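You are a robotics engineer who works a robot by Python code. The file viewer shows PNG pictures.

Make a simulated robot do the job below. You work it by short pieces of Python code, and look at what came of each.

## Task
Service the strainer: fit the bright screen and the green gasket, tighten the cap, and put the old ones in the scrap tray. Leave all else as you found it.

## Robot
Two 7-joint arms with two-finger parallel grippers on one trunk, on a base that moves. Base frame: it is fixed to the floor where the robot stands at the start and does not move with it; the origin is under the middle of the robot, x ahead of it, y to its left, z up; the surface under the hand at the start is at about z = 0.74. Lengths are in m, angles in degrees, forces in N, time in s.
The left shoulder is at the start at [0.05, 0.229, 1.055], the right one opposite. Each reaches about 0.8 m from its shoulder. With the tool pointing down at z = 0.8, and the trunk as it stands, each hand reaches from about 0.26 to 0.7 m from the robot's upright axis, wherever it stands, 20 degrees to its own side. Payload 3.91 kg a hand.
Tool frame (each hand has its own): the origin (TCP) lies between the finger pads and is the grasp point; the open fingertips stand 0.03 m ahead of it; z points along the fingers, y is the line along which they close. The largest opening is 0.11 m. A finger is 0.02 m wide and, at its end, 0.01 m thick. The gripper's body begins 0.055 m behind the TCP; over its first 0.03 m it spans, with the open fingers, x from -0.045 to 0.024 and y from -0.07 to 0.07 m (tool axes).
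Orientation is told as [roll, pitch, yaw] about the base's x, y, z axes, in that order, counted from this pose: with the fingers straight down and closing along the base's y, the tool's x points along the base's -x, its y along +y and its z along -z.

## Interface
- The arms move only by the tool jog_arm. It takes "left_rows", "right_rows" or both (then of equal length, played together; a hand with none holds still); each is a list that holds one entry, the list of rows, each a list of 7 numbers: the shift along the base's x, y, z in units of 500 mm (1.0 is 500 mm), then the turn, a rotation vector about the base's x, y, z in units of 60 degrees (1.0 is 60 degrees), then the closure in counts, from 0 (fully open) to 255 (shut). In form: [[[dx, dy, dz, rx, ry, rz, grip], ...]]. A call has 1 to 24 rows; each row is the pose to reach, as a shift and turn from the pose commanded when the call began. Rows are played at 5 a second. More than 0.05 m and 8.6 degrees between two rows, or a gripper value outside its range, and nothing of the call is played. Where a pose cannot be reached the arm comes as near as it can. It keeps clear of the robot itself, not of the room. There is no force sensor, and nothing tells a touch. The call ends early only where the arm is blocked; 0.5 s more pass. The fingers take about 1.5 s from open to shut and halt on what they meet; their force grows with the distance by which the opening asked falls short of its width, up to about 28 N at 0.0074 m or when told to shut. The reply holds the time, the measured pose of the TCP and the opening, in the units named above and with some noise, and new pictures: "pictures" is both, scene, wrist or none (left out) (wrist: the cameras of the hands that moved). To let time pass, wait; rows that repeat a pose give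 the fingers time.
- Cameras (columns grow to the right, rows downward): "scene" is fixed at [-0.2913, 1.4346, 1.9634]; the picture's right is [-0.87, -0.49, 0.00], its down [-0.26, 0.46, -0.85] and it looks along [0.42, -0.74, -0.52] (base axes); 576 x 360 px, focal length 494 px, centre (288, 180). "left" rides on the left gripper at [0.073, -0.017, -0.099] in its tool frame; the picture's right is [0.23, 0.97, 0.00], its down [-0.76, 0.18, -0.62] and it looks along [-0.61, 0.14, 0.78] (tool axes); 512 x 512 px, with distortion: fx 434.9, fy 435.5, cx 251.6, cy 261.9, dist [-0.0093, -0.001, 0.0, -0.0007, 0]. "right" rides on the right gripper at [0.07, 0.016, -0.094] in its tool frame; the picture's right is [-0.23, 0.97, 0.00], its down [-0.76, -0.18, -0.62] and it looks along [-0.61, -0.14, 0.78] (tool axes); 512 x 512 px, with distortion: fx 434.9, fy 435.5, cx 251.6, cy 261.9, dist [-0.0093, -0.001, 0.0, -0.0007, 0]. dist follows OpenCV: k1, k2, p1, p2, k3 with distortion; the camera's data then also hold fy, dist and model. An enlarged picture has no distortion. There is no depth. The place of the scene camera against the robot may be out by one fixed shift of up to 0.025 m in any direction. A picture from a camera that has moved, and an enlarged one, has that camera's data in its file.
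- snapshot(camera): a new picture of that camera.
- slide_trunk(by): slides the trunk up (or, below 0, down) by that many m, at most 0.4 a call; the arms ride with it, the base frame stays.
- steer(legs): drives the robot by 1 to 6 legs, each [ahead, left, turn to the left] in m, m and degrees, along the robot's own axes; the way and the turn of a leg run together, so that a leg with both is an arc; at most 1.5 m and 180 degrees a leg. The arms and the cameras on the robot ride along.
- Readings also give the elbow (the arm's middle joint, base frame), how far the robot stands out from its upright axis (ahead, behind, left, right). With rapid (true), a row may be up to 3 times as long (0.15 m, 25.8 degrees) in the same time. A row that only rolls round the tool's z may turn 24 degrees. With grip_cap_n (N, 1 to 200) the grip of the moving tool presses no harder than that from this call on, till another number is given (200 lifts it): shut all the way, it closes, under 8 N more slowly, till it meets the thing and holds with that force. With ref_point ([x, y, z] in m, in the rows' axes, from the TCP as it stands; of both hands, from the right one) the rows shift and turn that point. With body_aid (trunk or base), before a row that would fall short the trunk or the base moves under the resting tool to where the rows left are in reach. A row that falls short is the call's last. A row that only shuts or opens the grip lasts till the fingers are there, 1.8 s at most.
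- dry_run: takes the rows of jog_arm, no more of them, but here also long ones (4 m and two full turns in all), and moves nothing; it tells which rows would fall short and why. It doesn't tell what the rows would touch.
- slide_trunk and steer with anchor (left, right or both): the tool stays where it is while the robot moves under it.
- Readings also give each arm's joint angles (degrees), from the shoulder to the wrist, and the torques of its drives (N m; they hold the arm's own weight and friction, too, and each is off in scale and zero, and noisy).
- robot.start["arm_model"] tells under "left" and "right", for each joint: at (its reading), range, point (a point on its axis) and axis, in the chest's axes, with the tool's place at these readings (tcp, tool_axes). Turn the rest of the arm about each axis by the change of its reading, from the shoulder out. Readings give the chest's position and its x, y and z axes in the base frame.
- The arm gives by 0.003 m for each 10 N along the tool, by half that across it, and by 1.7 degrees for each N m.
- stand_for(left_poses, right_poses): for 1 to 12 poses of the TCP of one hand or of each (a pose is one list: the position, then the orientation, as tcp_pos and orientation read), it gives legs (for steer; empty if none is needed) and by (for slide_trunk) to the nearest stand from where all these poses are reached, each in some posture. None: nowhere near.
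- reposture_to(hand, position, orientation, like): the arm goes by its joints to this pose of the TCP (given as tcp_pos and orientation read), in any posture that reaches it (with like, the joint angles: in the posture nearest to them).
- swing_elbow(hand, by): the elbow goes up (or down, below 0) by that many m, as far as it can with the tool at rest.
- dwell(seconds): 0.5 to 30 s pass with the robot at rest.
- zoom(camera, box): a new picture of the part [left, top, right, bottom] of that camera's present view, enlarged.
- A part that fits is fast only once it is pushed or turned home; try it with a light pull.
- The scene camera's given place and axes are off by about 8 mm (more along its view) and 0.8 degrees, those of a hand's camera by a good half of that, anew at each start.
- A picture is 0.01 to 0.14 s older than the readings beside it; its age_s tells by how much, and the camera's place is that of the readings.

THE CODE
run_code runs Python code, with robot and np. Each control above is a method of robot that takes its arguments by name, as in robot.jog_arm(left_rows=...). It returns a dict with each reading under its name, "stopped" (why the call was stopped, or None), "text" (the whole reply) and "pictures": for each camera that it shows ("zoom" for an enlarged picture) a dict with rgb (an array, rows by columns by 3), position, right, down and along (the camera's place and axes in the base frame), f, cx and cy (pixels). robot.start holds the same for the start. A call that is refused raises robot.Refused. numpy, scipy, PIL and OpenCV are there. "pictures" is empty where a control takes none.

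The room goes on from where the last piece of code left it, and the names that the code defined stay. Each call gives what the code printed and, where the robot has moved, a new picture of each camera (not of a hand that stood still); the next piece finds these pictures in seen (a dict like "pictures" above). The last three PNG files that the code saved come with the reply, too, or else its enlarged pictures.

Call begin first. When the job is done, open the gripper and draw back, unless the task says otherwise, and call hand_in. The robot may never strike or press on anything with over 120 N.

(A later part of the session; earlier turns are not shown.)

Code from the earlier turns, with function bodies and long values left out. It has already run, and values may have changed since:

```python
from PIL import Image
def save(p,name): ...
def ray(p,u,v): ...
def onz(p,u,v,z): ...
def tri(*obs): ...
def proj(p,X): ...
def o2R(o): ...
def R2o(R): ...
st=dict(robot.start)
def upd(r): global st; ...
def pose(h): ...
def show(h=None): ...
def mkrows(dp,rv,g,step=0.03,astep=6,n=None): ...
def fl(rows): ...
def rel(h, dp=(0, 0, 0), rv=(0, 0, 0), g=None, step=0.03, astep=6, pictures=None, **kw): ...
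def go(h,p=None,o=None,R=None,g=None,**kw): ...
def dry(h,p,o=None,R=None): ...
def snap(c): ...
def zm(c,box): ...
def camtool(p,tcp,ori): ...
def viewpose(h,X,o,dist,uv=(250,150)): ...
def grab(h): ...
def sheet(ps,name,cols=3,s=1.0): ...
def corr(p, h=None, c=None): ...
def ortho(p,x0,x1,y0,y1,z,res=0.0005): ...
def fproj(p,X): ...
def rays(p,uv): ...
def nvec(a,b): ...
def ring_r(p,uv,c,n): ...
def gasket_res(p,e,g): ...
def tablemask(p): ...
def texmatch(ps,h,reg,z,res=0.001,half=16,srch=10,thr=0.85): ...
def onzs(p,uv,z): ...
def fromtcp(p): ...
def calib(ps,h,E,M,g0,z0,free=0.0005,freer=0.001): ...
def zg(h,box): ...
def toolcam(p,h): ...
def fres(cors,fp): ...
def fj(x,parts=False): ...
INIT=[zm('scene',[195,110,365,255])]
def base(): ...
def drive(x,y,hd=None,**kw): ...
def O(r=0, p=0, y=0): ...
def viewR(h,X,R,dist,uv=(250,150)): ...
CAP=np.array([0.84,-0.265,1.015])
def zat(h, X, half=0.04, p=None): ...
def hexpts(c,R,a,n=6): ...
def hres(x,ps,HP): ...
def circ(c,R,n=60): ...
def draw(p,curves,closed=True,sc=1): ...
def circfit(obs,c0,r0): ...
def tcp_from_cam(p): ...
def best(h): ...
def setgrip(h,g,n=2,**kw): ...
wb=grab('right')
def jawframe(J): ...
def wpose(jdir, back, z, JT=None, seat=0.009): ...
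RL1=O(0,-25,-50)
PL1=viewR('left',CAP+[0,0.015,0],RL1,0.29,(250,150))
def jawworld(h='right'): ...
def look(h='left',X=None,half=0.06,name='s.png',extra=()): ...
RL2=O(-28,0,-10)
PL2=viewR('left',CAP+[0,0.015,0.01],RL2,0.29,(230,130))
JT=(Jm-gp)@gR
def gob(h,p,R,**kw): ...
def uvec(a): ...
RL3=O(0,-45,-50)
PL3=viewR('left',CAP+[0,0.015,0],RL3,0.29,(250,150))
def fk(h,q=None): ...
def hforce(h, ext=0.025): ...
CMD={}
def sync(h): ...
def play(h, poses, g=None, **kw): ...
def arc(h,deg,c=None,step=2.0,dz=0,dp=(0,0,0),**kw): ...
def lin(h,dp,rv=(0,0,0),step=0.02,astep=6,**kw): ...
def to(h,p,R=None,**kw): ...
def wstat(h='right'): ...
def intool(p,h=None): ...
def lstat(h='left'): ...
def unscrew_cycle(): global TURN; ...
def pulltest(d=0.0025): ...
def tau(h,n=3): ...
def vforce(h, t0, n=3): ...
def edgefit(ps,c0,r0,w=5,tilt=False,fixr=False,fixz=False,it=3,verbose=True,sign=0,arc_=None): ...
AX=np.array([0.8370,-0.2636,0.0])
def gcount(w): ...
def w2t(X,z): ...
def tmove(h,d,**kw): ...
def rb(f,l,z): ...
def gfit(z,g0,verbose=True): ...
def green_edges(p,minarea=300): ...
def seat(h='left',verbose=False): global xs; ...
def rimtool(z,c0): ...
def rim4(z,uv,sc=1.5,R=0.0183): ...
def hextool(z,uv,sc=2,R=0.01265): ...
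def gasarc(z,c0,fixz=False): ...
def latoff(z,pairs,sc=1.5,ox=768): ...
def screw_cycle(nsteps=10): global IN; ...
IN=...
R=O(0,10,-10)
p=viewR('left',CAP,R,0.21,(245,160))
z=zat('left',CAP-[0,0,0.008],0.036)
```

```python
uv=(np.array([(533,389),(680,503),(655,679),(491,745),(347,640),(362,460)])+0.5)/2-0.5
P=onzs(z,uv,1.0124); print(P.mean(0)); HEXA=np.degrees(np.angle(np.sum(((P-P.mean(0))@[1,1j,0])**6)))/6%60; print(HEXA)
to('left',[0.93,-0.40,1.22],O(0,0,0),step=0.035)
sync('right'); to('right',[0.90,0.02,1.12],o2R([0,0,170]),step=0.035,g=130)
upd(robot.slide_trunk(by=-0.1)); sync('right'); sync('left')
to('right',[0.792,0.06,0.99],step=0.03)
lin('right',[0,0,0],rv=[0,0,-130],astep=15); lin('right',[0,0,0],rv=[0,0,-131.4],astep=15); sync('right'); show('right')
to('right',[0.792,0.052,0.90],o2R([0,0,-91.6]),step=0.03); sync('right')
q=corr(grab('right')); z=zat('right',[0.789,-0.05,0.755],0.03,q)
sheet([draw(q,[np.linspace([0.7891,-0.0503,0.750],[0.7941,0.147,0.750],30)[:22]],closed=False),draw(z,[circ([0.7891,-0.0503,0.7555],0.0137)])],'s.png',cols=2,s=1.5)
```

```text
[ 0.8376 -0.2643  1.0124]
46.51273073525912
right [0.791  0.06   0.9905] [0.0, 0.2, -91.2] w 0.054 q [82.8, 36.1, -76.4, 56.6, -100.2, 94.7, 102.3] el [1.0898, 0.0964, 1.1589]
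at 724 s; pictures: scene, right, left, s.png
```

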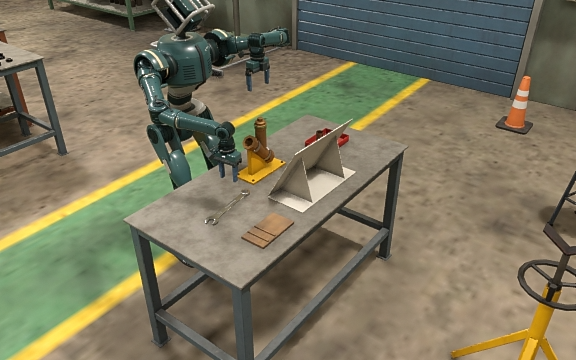

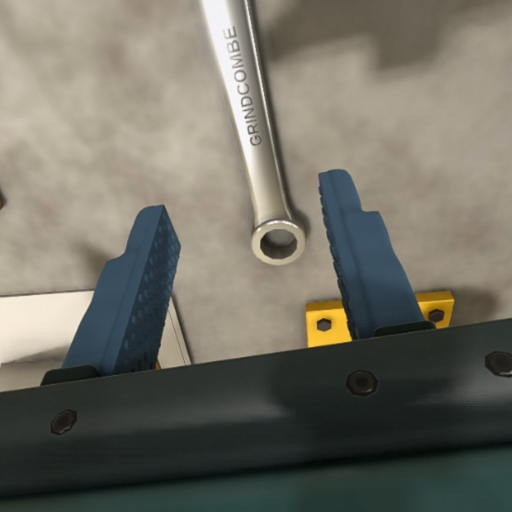

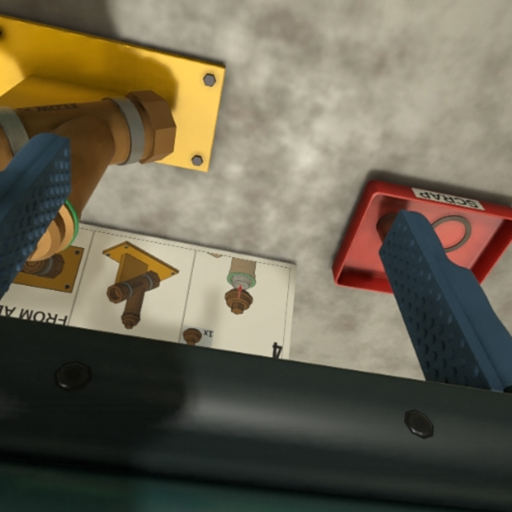

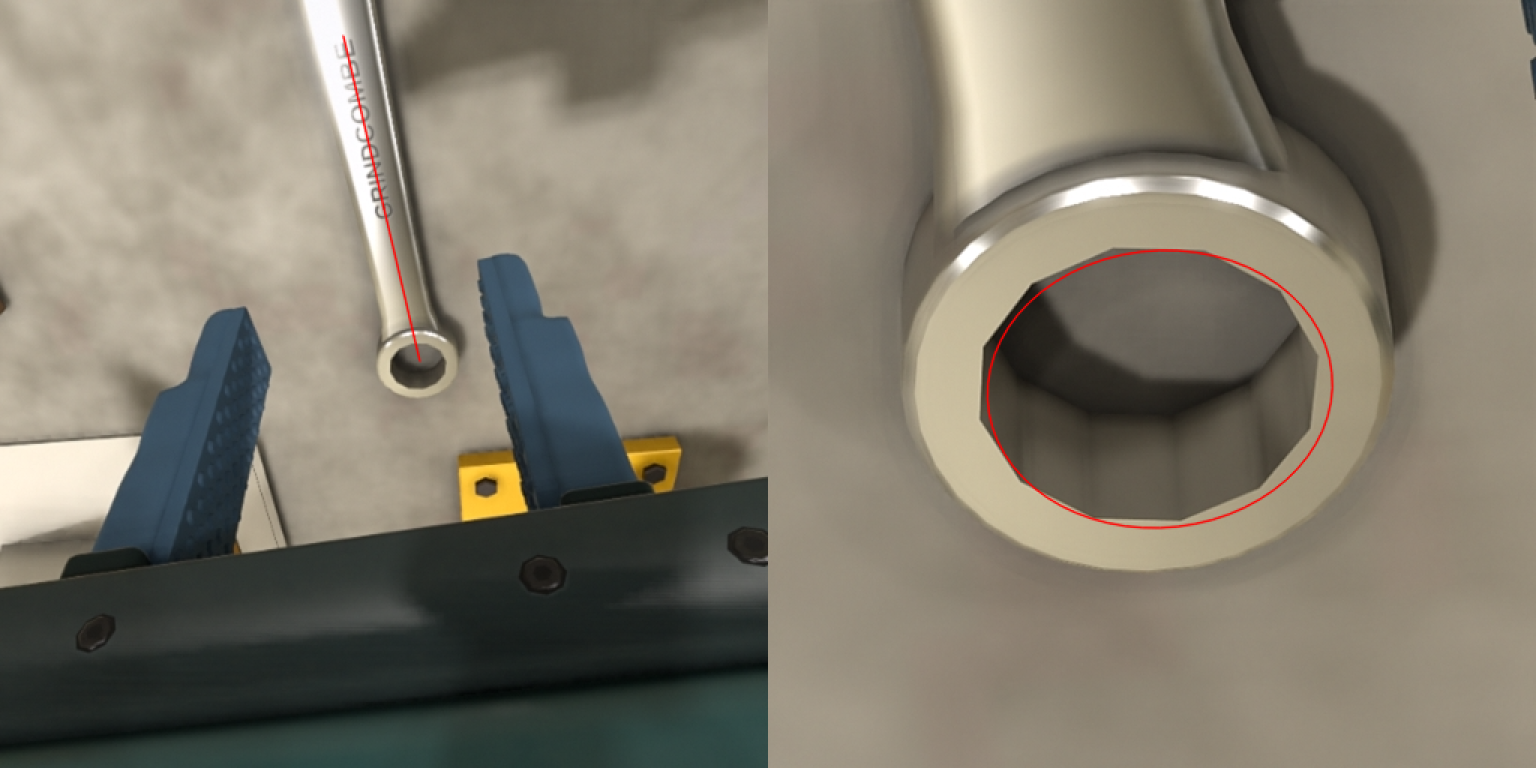

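```python
to('right',[0.7908,0.052,0.80],o2R([0,0,-91.5]),step=0.02); sync('right')
to('right',[0.7908,0.052,0.777],o2R([0,0,-91.5]),step=0.008); lstat('right'); t0=tau('right',3)
for i in range(6):
    zz=best('right')[0][2]
    if zz<0.7718: break
    lin('right',[0,0,-min(0.002,zz-0.7712)]); f=vforce('right',t0,2); print(best('right')[0],f)
    if f>2.5: lin('right',[0,0,0.001]); break
setgrip('right',255,3,grip_cap_n=200); WGP2=best('right'); print(WGP2[0],st['right_width'])
lin('right',[0,0,0.04],step=0.01); wb2=grab('right'); sheet([wb,wb2],'s.png',cols=2)
```

```text
p [0.7905 0.0512 0.7769] cmd [0.7908 0.052  0.777 ] ori [  0.   -0.1 -91.6] cmdyaw -91.5 f [-0.3  0. ] m7 -0.03 w 0.0540 q7 92 [17.58, 0.61, 2.95]
[0.7912 0.0498 0.7733] 0.10405559791900285
[0.7917 0.0489 0.772 ] 0.11644012882061894
[0.7906 0.0501 0.772 ] -0.4252580798773106
[0.7908 0.0491 0.7716] -0.062243361414147526
[0.7907 0.0498 0.7721] 0.0239
at 733 s; pictures: scene, right, s.png
```

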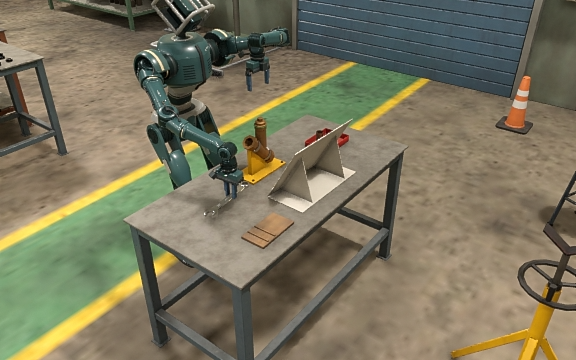

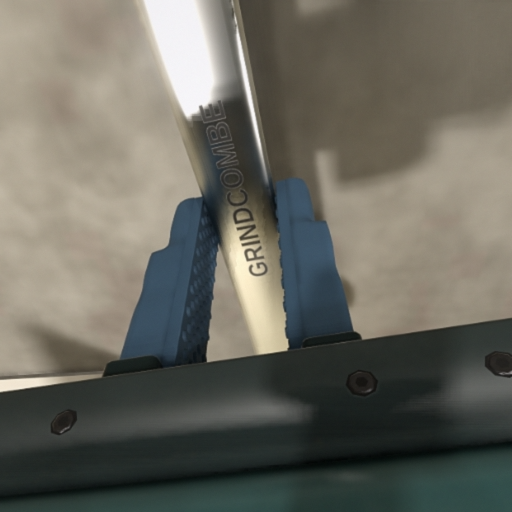

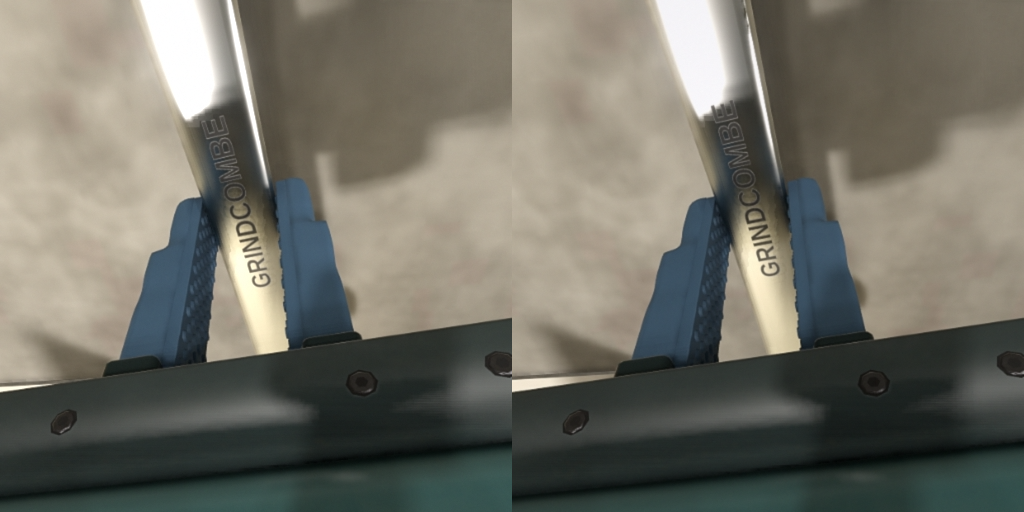

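```python
JT=JT+[0.004,0,0.0005]; JD=HEXA+240
lin('right',[0,0,0.18],step=0.03); upd(robot.slide_trunk(by=0.1)); sync('right'); sync('left')
to('right',[0.85,0.0,1.09],step=0.03)
p,R=wpose(JD,0.045,1.0095); lin('right',[0,0,0],rv=[0,0,(R2o(R)[2]-R2o(CMD['right'][1])[2])%360],astep=8); sync('right')
to('right',p+[0,0,0.02],R,step=0.02); sync('right'); show('right')
to('left',PL1,RL1,step=0.03); upd(robot.dwell(seconds=0.5))
za,J=look(half=0.055,X=CAP+[0,0.02,0.005]); ia=draw(za,[J[[0,2,3,1]]],sc=1.5)
to('left',PL2,RL2,step=0.03); upd(robot.dwell(seconds=0.5))
zb,J=look(half=0.055,X=CAP+[0,0.02,0.005]); ib=draw(zb,[J[[0,2,3,1]]],sc=1.5); print(J)
sheet([ia,ib],'s.png',cols=2)
```

```text
right [ 0.8204 -0.0733  1.0514] [-0.1, 0.1, 89.9] w 0.0239 q [81.1, 32.2, -83.5, 75.5, -97.6, 89.8, -55.3] el [1.0796, 0.0814, 1.2458]
[[ 0.8174 -0.2396  1.0304]
 [ 0.8413 -0.2323  1.0304]
 [ 0.81   -0.2141  1.0303]
 [ 0.8337 -0.2077  1.0304]]
at 751 s; pictures: scene, right, left, s.png
```

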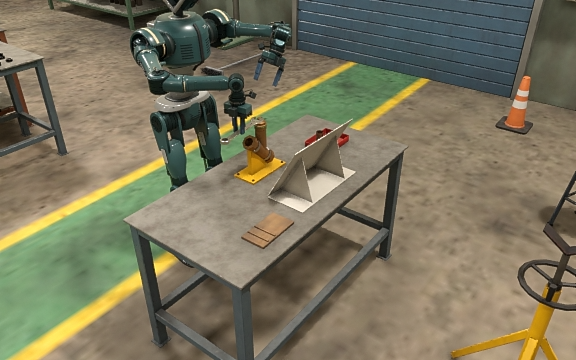

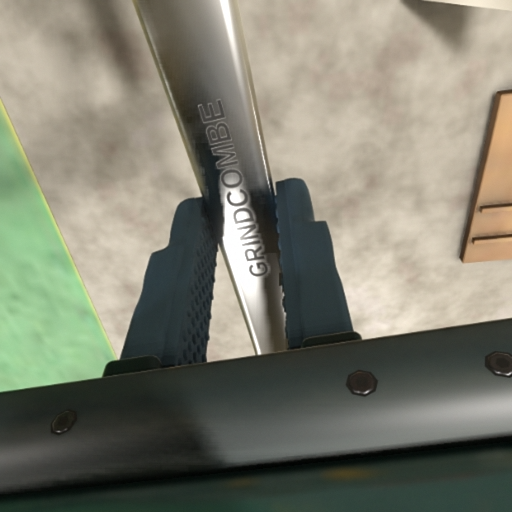

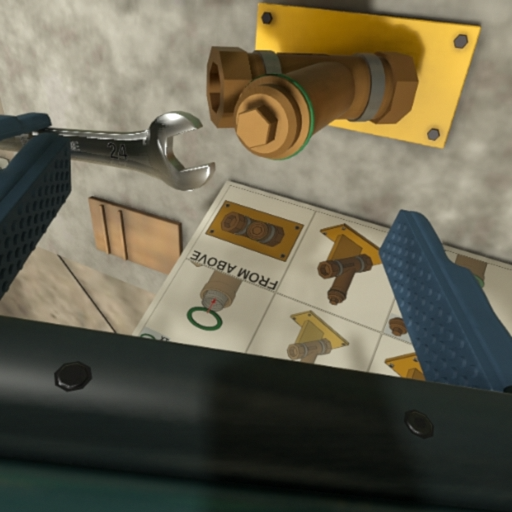

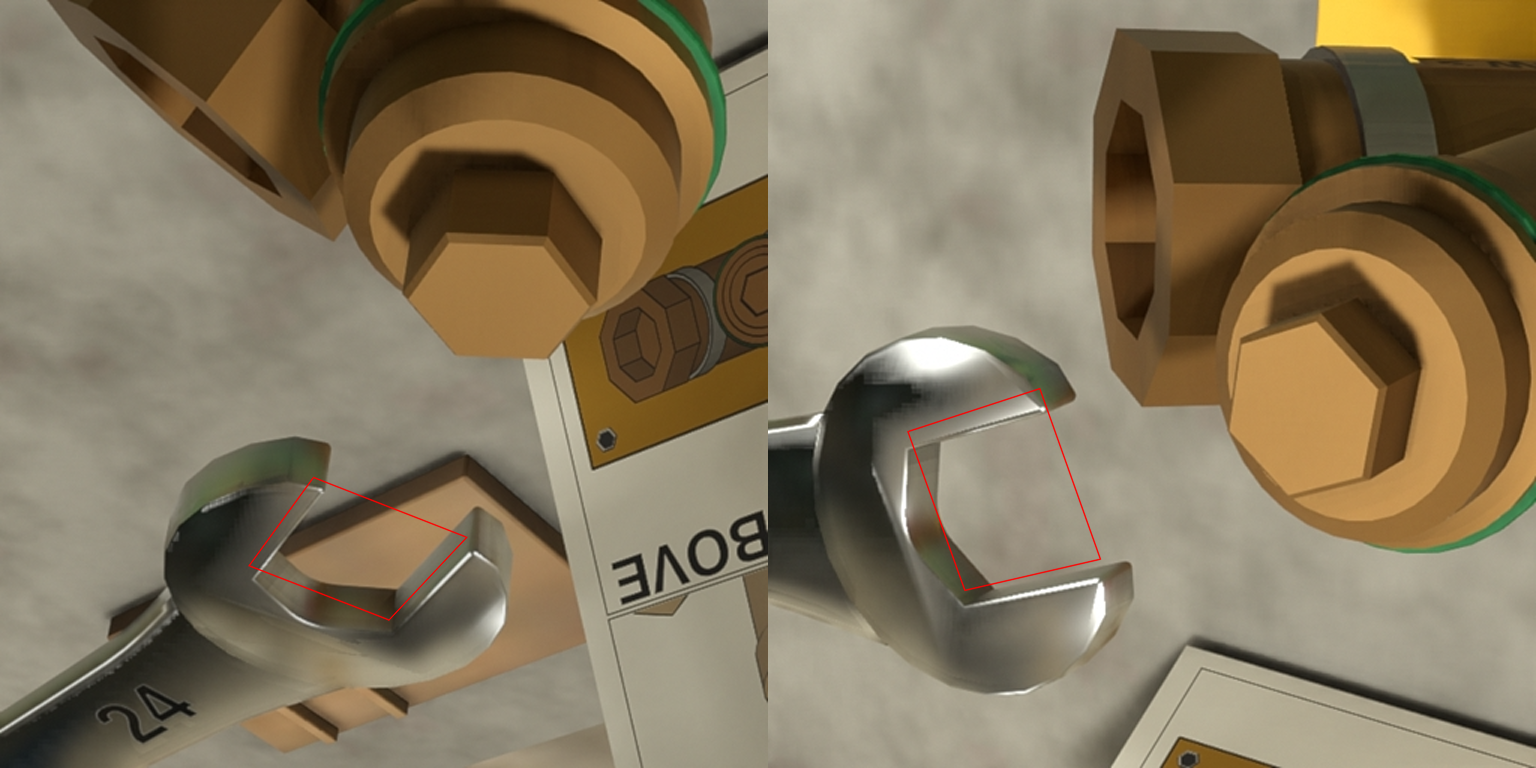

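```python
f15=lambda a,ox=0:(np.array(a,float)-[ox,0]+0.5)/1.5-0.5
A_=f15([(472,553),(324,489),(393,630),(254,579)]); B_=f15([(1100,580),(1044,410),(965,604),(906,448)],768)
Jm=np.array([tri((za,*a),(zb,*b))[0] for a,b in zip(A_,B_)]); print(Jm,Jm-J)
HA=f15([(451,243),(544,244),(594,304),(547,359),(456,356),(408,297)]); HB=f15([(1314,318),(1378,390),(1365,478),(1291,496),(1229,424),(1241,344)],768)
Hm=np.array([tri((za,*a),(zb,*b))[0] for a,b in zip(HA,HB)]); print(Hm.mean(0),np.degrees(np.angle(np.sum(((Hm-Hm.mean(0))@[1,1j,0])**6)))/6%60)
m,d=jawframe(Jm); print('jaw dir',np.degrees(np.arctan2(d[1],d[0]))%360)
off=Hm.mean(0)-[AX[0],AX[1],1.0124]; print('off',off)
gp,gR=best('right'); Jm[:,2]=Jm[:,2].mean(); JT=(Jm-off-gp)@gR; print(JT)
CMD['right']=(gp,gR)
p,R=wpose(JD,0.04,1.009); to('right',p,R,step=0.008)
p,R=wpose(JD,0.026,1.009); to('right',p,R,step=0.005); wstat()
z,J=look(half=0.045,X=CAP+[0,0.012,-0.005]); print(J)
Image.fromarray(draw(z,[J[[0,2,3,1]]+off],sc=2)).save('s.png')
```

```text
[[ 0.8149 -0.2393  1.0315]
 [ 0.8387 -0.2325  1.0308]
 [ 0.8083 -0.2142  1.0313]
 [ 0.8317 -0.2075  1.0316]] [[-0.0025  0.0002  0.0011]
 [-0.0027 -0.0002  0.0004]
 [-0.0017 -0.      0.0009]
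 [-0.002   0.0001  0.0013]]
[ 0.8366 -0.2645  1.0129] 46.47205076894628
jaw dir 285.0472167192522
off [-0.0004 -0.0009  0.0005]
[[ 0.1659  0.0041  0.0216]
 [ 0.159  -0.0197  0.0216]
 [ 0.1407  0.0107  0.0215]
 [ 0.134  -0.0127  0.0216]]
az 95.2 (cmd 94.7) r 0.1697 (cmd 0.1715) z 1.0288 (cmd 1.0306) ori [ 0.3  0.  91.1] (cmd yaw 91.3) | inward 0.8 ccw -0.1 N m7 -0.04 w 0.0239 [18.54, -0.23, 6.94, 0.59]
[[ 0.8205 -0.2606  1.0073]
 [ 0.8442 -0.2532  1.0072]
 [ 0.8135 -0.2356  1.0074]
 [ 0.8367 -0.2284  1.0072]]
at 753 s; pictures: scene, right, s.png
```

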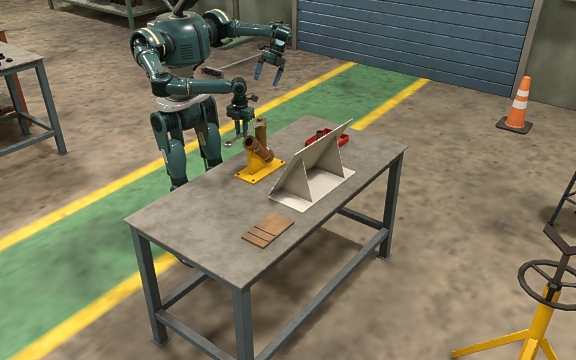

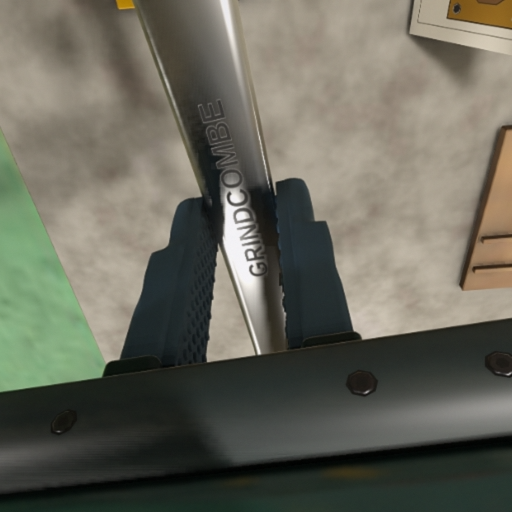

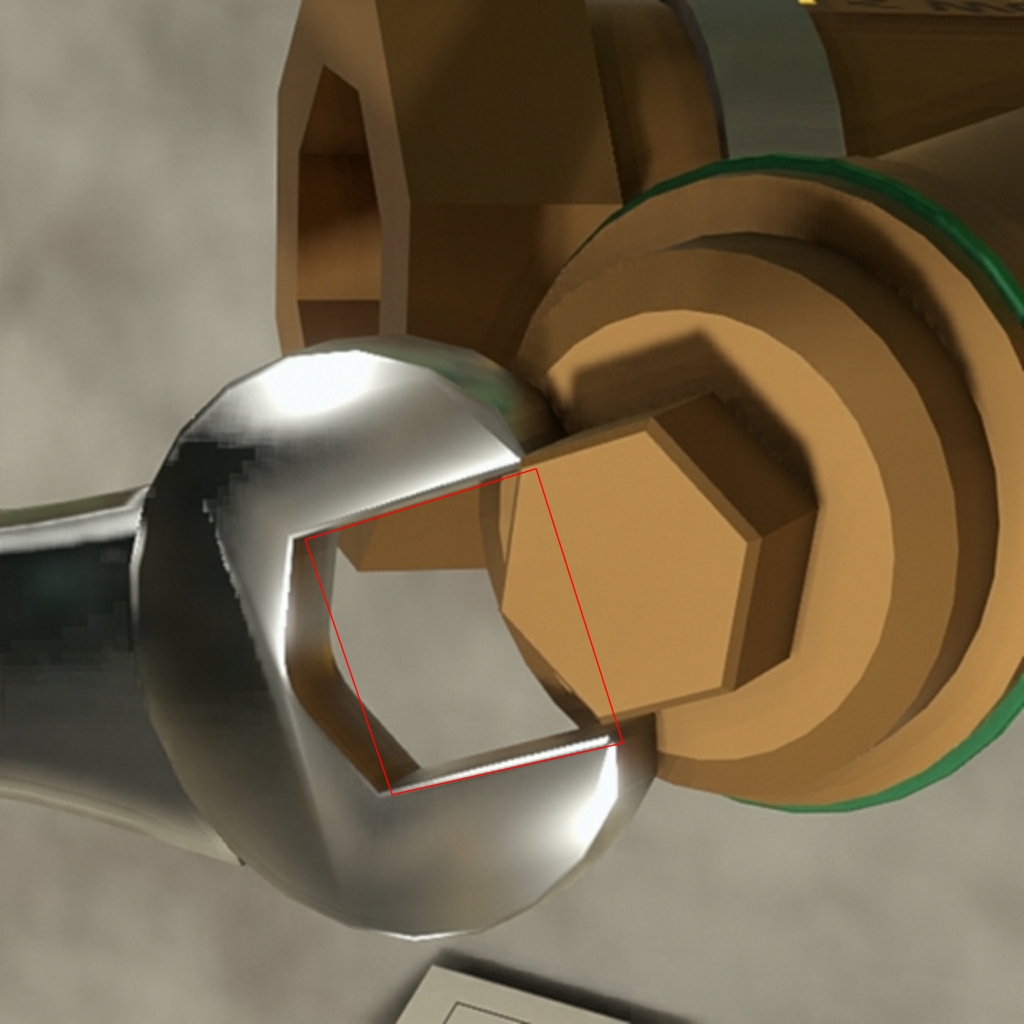

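```python
f2=lambda a:(np.array(a,float)+0.5)/2-0.5
Hc=onzs(z,f2([(644,431),(746,543),(723,687),(600,720),(503,609),(522,470)]),1.0129).mean(0)
for zz in (1.007,1.0085,1.010):
    Jn=onzs(z,f2([(610,741),(520,461),(381,793),(292,540)]),zz); m,d=jawframe(Jn); c=Jn.mean(0)
    print(zz,'dir %.1f'%(np.degrees(np.arctan2(d[1],d[0]))%360),'hex left of jaw axis %.2f mm'%(np.cross(d,Hc-c)[2]*1000),'to go %.1f'%(((Hc-m)@d-0.009)*1000),'gap',np.linalg.norm(Jn[0]-Jn[1]))
```

```text
1.007 dir 287.1 hex left of jaw axis 1.30 mm to go 26.8 gap 0.025435709220635972
1.0085 dir 287.1 hex left of jaw axis 1.15 mm to go 25.7 gap 0.025290383403127895
1.01 dir 287.1 hex left of jaw axis 1.00 mm to go 24.7 gap 0.025145057585619832
at 753 s; pictures: none, as the robot has not moved
```

```python
def load(h='right',n=2):
    F=[];Mz=[]
    for i in range(n):
        if i: upd(robot.dwell(seconds=0.5))
        f,m=hforce(h); F.append(f); Mz.append(m)
    f=np.mean(F,0); m=np.mean(Mz)+0.04; d=pose(h)[0]-AX; az=np.degrees(np.arctan2(d[1],d[0])); r=np.hypot(*d[:2])
    ft=f@uvec(az+90)[:2]; return -f@uvec(az)[:2]-0.6,ft,ft*r+m,az
lin('right',uvec(JD+90)*0.001+[0,0,0.0005]); print(np.round(load(),2))
for i in range(6):
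    lin('right',uvec(JD)*0.0042,step=0.0015); fi,ft,T,az=load(); print('in %.1f tang %.1f T %.2f'%(fi,ft,T),best('right')[0])
    if abs(ft)>0.8: lin('right',uvec(az+90)*(-0.0004*np.clip(ft,-3,3)))
    if fi>6: break
z,J=look(half=0.045,X=CAP+[0,0.005,-0.005]); print(J)
Image.fromarray(draw(z,[J[[0,2,3,1]]+off],sc=2)).save('s.png')
```

```text
[-0.02  0.18  0.05 95.03]
in -0.1 tang -0.1 T 0.06 [ 0.8249 -0.0985  1.0289]
in -0.0 tang -0.2 T 0.06 [ 0.8256 -0.1019  1.0299]
in -0.1 tang -0.0 T 0.03 [ 0.8276 -0.1064  1.0292]
in 0.1 tang 0.0 T -0.00 [ 0.8279 -0.1109  1.0299]
in -0.0 tang 0.2 T 0.03 [ 0.8288 -0.1133  1.0304]
in 0.0 tang -0.6 T 0.04 [ 0.831  -0.1178  1.0294]
[[ 0.8295 -0.2838  1.0079]
 [ 0.8532 -0.2765  1.0077]
 [ 0.8225 -0.2587  1.0079]
 [ 0.8458 -0.2517  1.0078]]
at 762 s; pictures: scene, right, s.png
```

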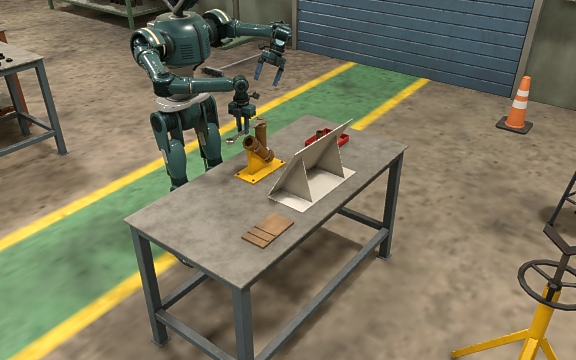

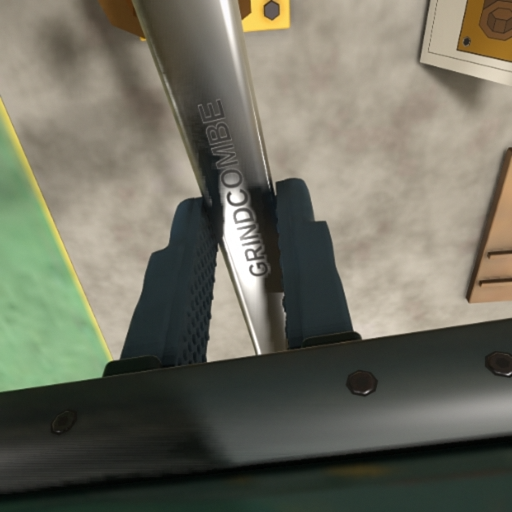

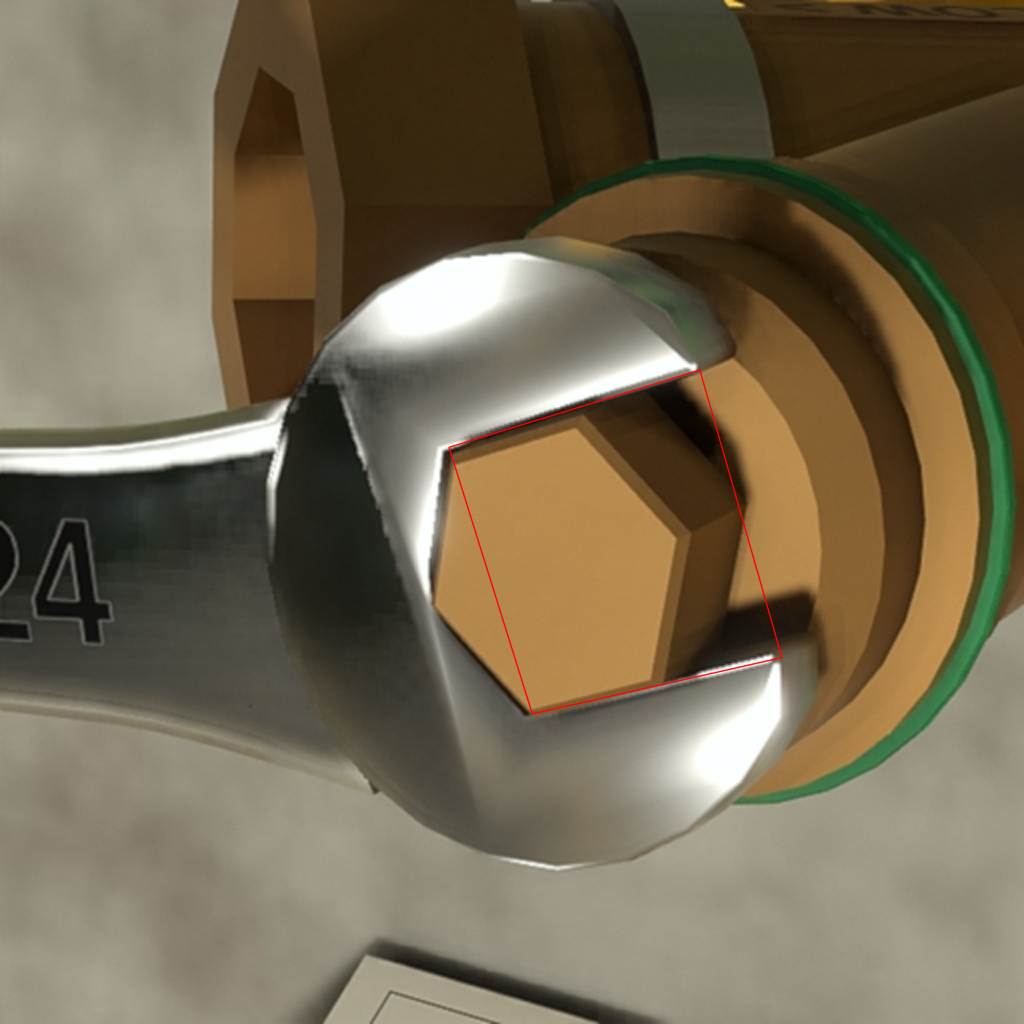

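```python
LOG=[]; az0=load()[3]; print(az0)
for i in range(10):
    arc('right',-3.0,step=1.0); fi,ft,T,az=load(n=3); LOG.append((az0-az,T))
    print('turned %.1f (cmd %.0f) T %.2f in %.1f tang %.1f yaw %.1f w %.4f'%(az0-az,3*(i+1),-T,fi,ft,st['right_orientation'][2],st['right_width']))
    if -T>1.15: break
z=zat('left',CAP+[0,0.005,-0.005],0.045)
Image.fromarray(draw(z,[hexpts(Hc,0.0127,22.3)],sc=2)).save('s.png')
```

```text
92.1138538509393
turned 2.5 (cmd 3) T 0.22 in 1.5 tang -2.4 yaw 87.9 w 0.0239
turned 5.3 (cmd 6) T 0.14 in -0.6 tang -1.5 yaw 85.1 w 0.0239
turned 8.3 (cmd 9) T 0.12 in -2.5 tang -0.9 yaw 82.1 w 0.0239
turned 11.8 (cmd 12) T 0.08 in -2.8 tang -1.3 yaw 79.0 w 0.0239
turned 14.4 (cmd 15) T 0.12 in -2.3 tang -1.8 yaw 76.0 w 0.0239
turned 17.2 (cmd 18) T 0.27 in -2.0 tang -2.4 yaw 73.1 w 0.0239
turned 20.2 (cmd 21) T 0.42 in -1.0 tang -3.8 yaw 70.1 w 0.0239
turned 23.7 (cmd 24) T 0.36 in -1.0 tang -2.2 yaw 67.1 w 0.0239
turned 25.8 (cmd 27) T 0.58 in -0.7 tang -4.3 yaw 64.1 w 0.0239
turned 29.9 (cmd 30) T 0.62 in -0.9 tang -4.4 yaw 60.9 w 0.0239
at 782 s; pictures: scene, right, s.png
```

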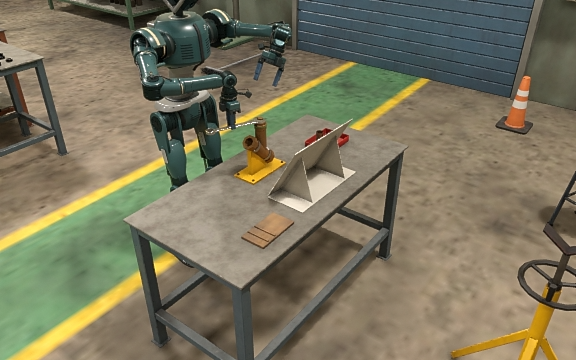

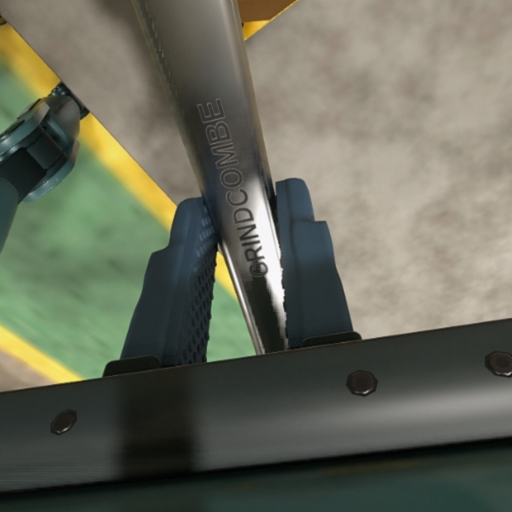

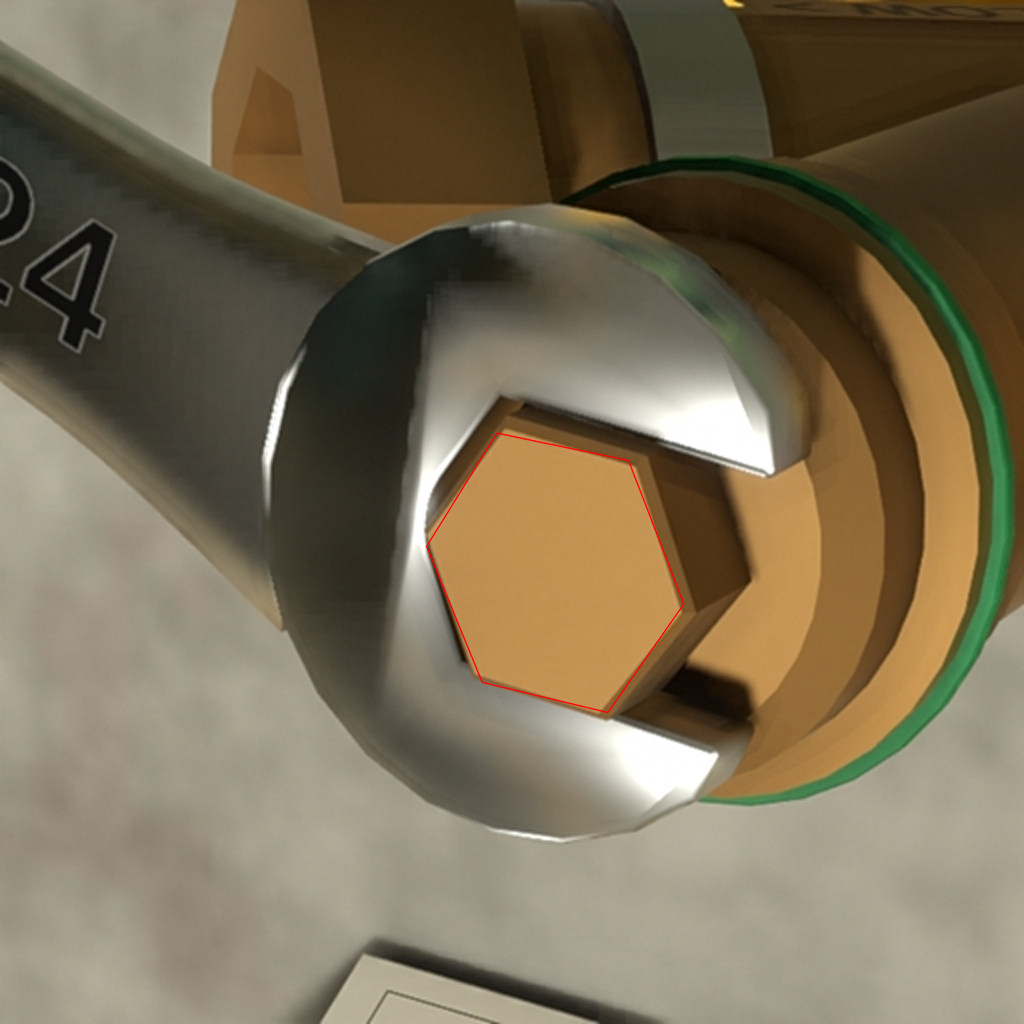

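```python
for i in range(7):
    arc('right',-3.0,step=1.0); f1=load(n=1); fi,ft,T,az=load(n=3); LOG.append((az0-az,T))
    print('turned %.1f (cmd %.0f) T %.2f (first %.2f) in %.1f tang %.1f yaw %.1f w %.4f'%(az0-az,30+3*(i+1),-T,-f1[2],fi,ft,st['right_orientation'][2],st['right_width']))
    if -T>1.2: break
z=zat('left',CAP+[0,0.005,-0.005],0.045)
Image.fromarray(draw(z,[hexpts(Hc,0.0127,22.3)],sc=2)).save('s.png')
```

```text
turned 31.7 (cmd 33) T 0.71 (first 1.03) in -0.4 tang -4.3 yaw 58.0 w 0.0239
turned 35.2 (cmd 36) T 0.74 (first 1.02) in -0.9 tang -5.2 yaw 54.9 w 0.0239
turned 37.9 (cmd 39) T 0.87 (first 1.28) in -0.7 tang -5.8 yaw 51.9 w 0.0239
turned 41.5 (cmd 42) T 0.97 (first 1.27) in -2.1 tang -7.2 yaw 48.8 w 0.0239
turned 43.8 (cmd 45) T 0.98 (first 1.34) in -2.1 tang -6.6 yaw 45.7 w 0.0239
turned 46.8 (cmd 48) T 1.02 (first 1.41) in -2.9 tang -6.7 yaw 42.9 w 0.0239
turned 50.2 (cmd 51) T 1.11 (first 1.49) in -2.3 tang -7.7 yaw 39.8 w 0.0239
at 796 s; pictures: scene, right, s.png
```

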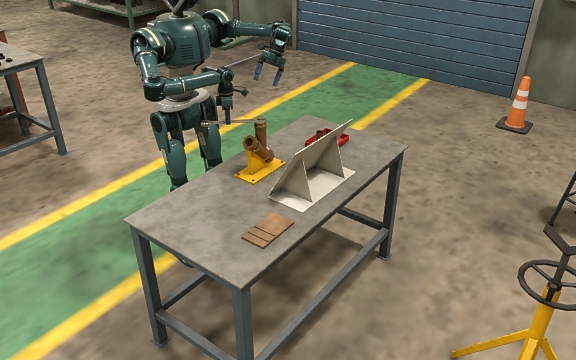

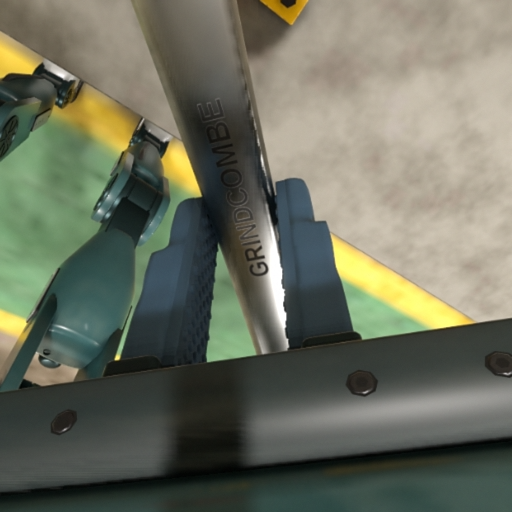

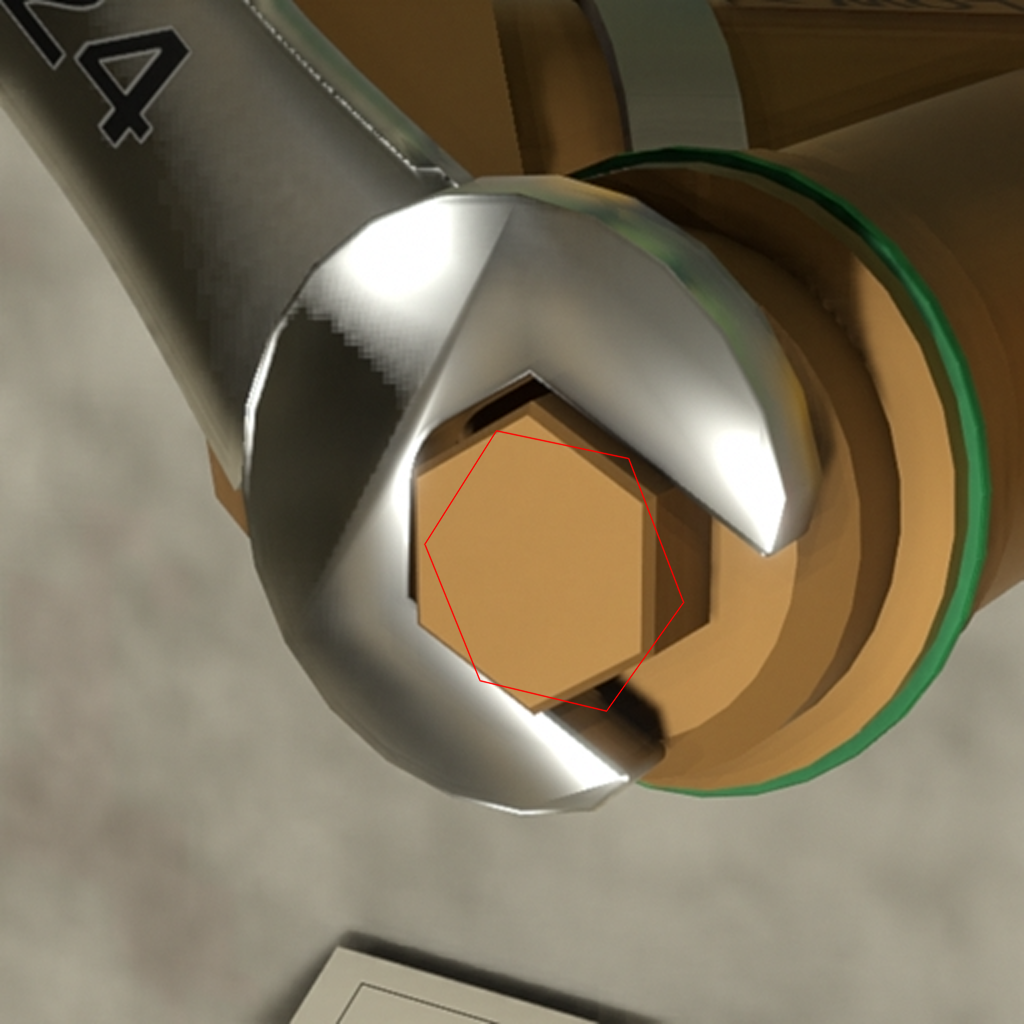

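```python
zt0=z
arc('right',2.0,step=1.0); print(np.round(load(),2))
fi,ft,T,az=load()
if T<-0.2: arc('right',1.0,step=1.0); print(np.round(load(),2))
jd=JD+(R2o(CMD['right'][1])[2]-91.3); print(jd)
for i in range(4):
    lin('right',-uvec(jd)*0.008,step=0.003); l=load(n=1); print(np.round(l,2))
lin('right',-uvec(jd)*0.012,step=0.004)
z=zat('left',CAP+[0,0.005,-0.005],0.045)
sheet([zt0,z],'s.png',cols=2,s=1.5)
```

```text
[-1.25 -3.11 -0.14 43.12]
237.55902126057563
[-2.33 -3.93 -0.24 43.99]
[-1.82 -3.02 -0.16 44.32]
[-1.51 -2.59 -0.14 45.22]
[-0.3  -0.14  0.02 45.34]
at 802 s; pictures: scene, right, s.png
```

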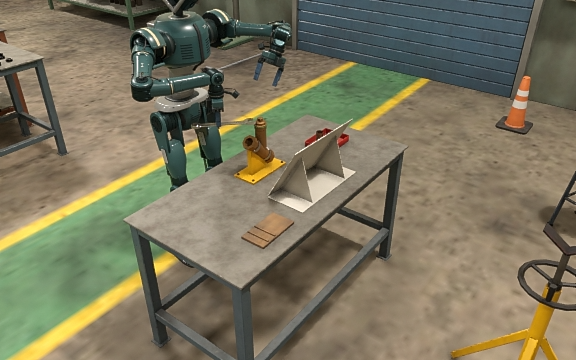

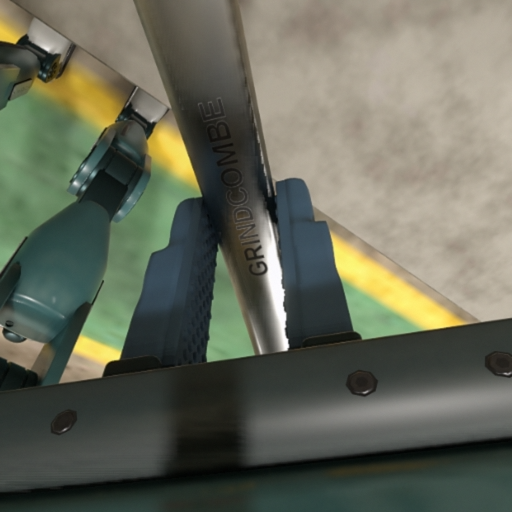

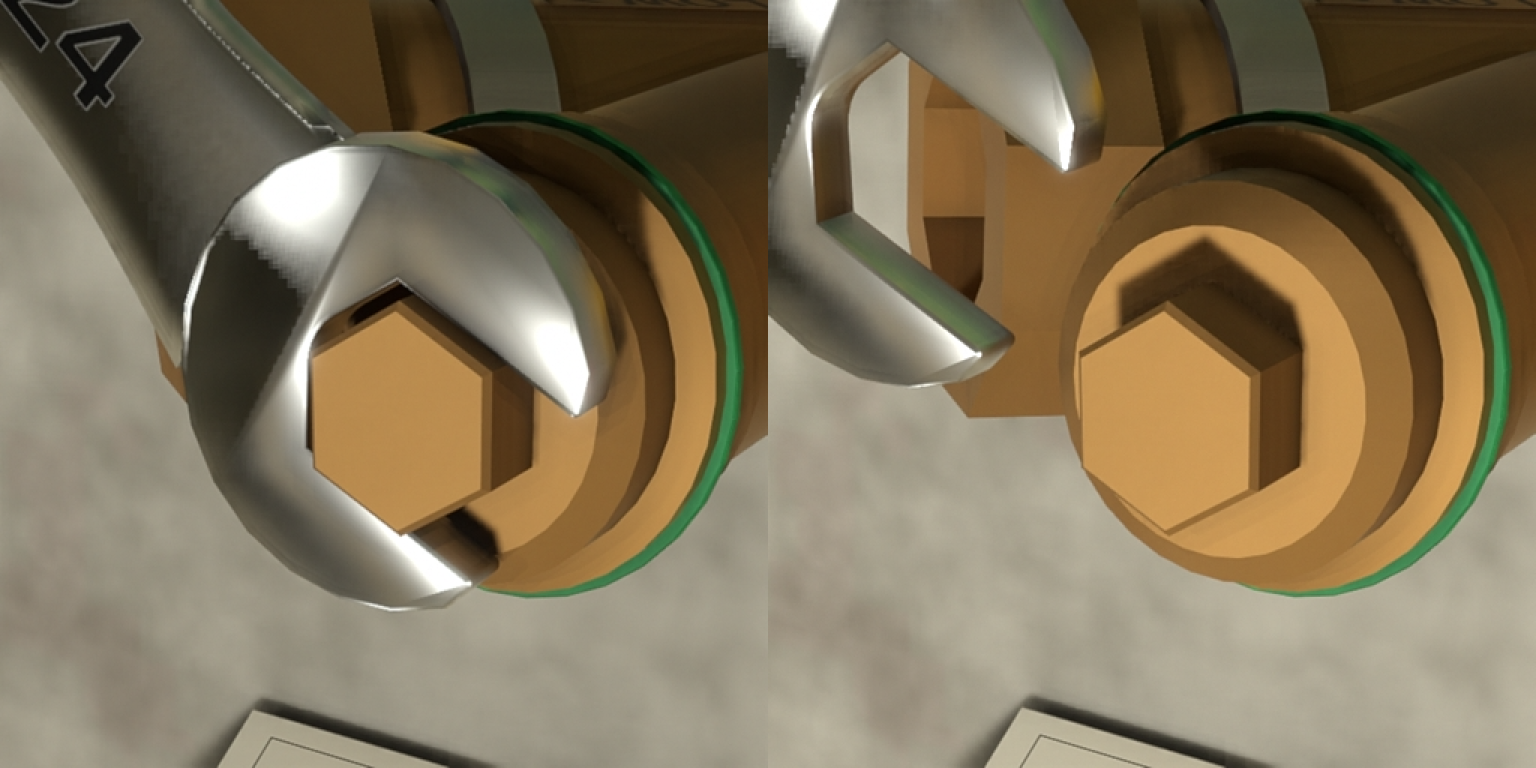

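```python
lin('right',[0,0,0.06]); sync('left'); to('left',[0.93,-0.42,1.22],O(0,0,0),step=0.03)
to('right',[0.85,0.01,1.09],step=0.025); lin('right',[0,0,0],rv=[0,0,-(R2o(CMD['right'][1])[2]+91.5)],astep=8)
to('right',[WGP2[0][0],WGP2[0][1],1.0],o2R([0,0,-91.5]))
upd(robot.slide_trunk(by=-0.1)); sync('right'); sync('left')
to('right',[WGP2[0][0],WGP2[0][1],0.80],o2R([0,0,-91.5])); sync('right'); t0=tau('right',2)
to('right',[WGP2[0][0],WGP2[0][1],0.775],o2R([0,0,-91.5]),step=0.005); print(best('right')[0],vforce('right',t0,2))
for i in range(3):
    if best('right')[0][2]<0.7725: break
    lin('right',[0,0,-0.0012]); f=vforce('right',t0,2); print(best('right')[0],f)
    if f>2.5: break
setgrip('right',130,3); upd(robot.dwell(seconds=0.5))
lin('right',[0,0,0.15],step=0.02,g=130); lin('right',[0.03,0,0.06],g=0)
q=corr(grab('right'))
Image.fromarray(draw(q,[np.linspace([0.7891,-0.0503,0.750],[0.7941,0.147,0.750],30)[:26]],closed=False,sc=1.5)).save('s.png')
```

```text
[0.7924 0.0485 0.7768] -0.6049148922539722
[0.7901 0.0501 0.7753] -0.03382103763156692
[0.7901 0.0501 0.7753] -0.20844085771507564
[0.7904 0.0485 0.7739] 1.017802417355604
at 826 s; pictures: scene, right, left, s.png
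```

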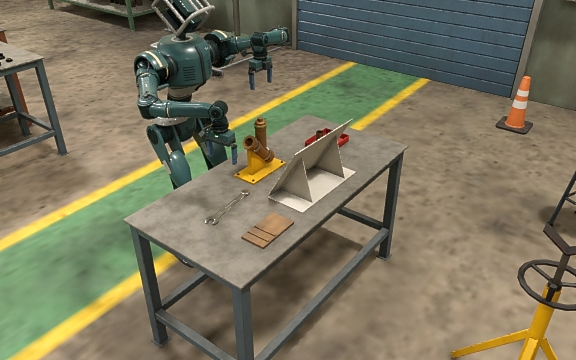

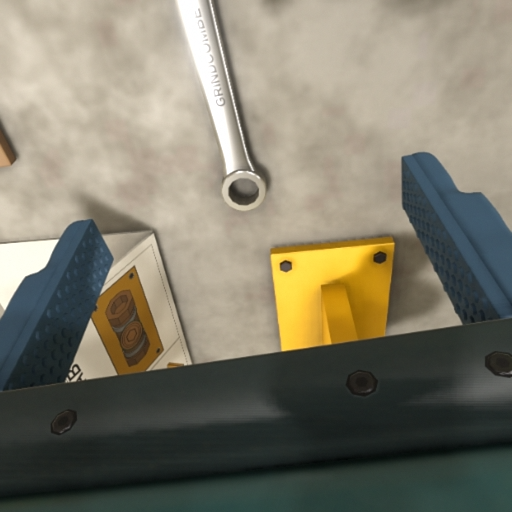

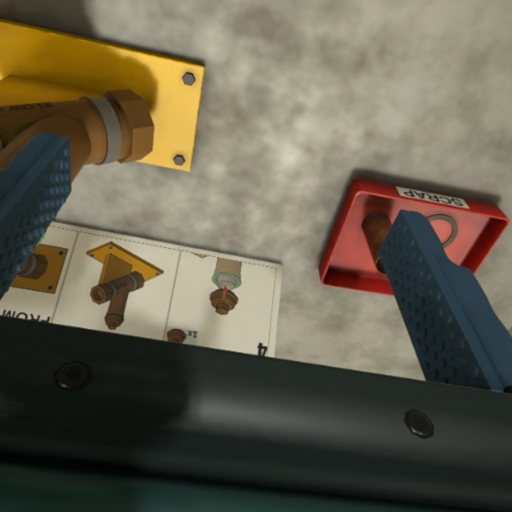

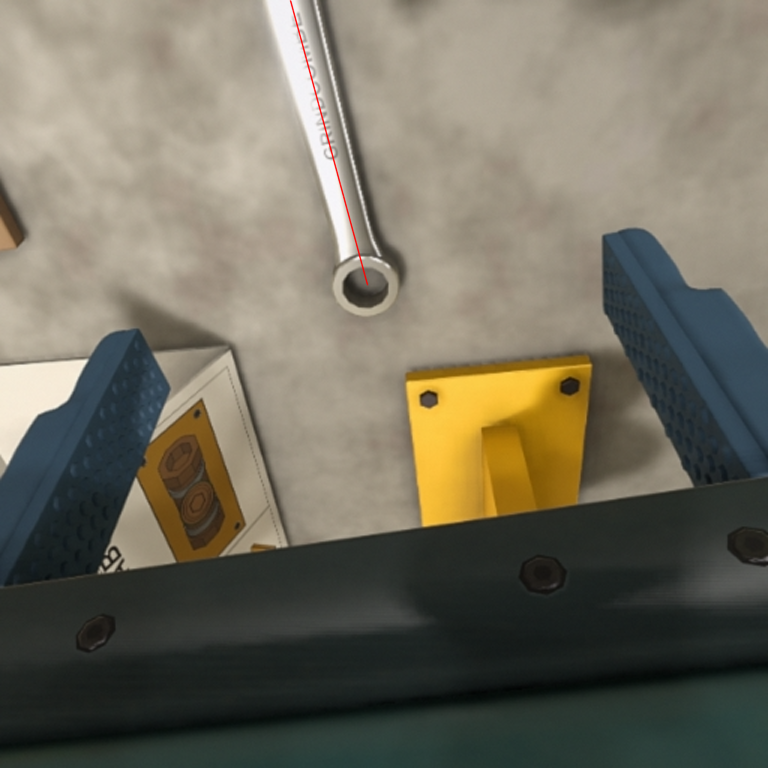

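```python
upd(robot.slide_trunk(by=0.1)); sync('right'); sync('left')
to('right',rb(0.40,-0.28,1.2),step=0.035)
to('left',PL3+[0.02,-0.02,0.0],RL3,step=0.03); sync('left')
za=zat('left',AX+[0,0,0.985],0.05)
to('left',[0.82,-0.60,1.15],O(0,0,10),step=0.03); zb=zat('left',[0.69,-0.65,0.77],0.13)
to('left',rb(0.38,0.28,1.2),O(0,0,0),step=0.035)
upd(robot.dwell(seconds=2)); show()
fin=zm('scene',[195,110,365,255])
sheet([za,zb,INIT[0],fin],'s.png',cols=2)
```

```text
left [ 0.9211 -0.5623  1.2031] [0.0, -0.3, 171.7] w 0.1101 q [99.4, 65.6, -79.9, 117.5, -77.9, 104.5, -126.1] el [1.0766, -0.8096, 1.313]
right [ 0.9798 -0.0016  1.2028] [0.3, 0.1, -91.6] w 0.1097 q [91.5, 61.4, -71.4, 111.7, -81.5, 108.5, 135.1] el [1.1976, 0.1793, 1.2956]
at 838 s; pictures: scene, right, left, s.png
```

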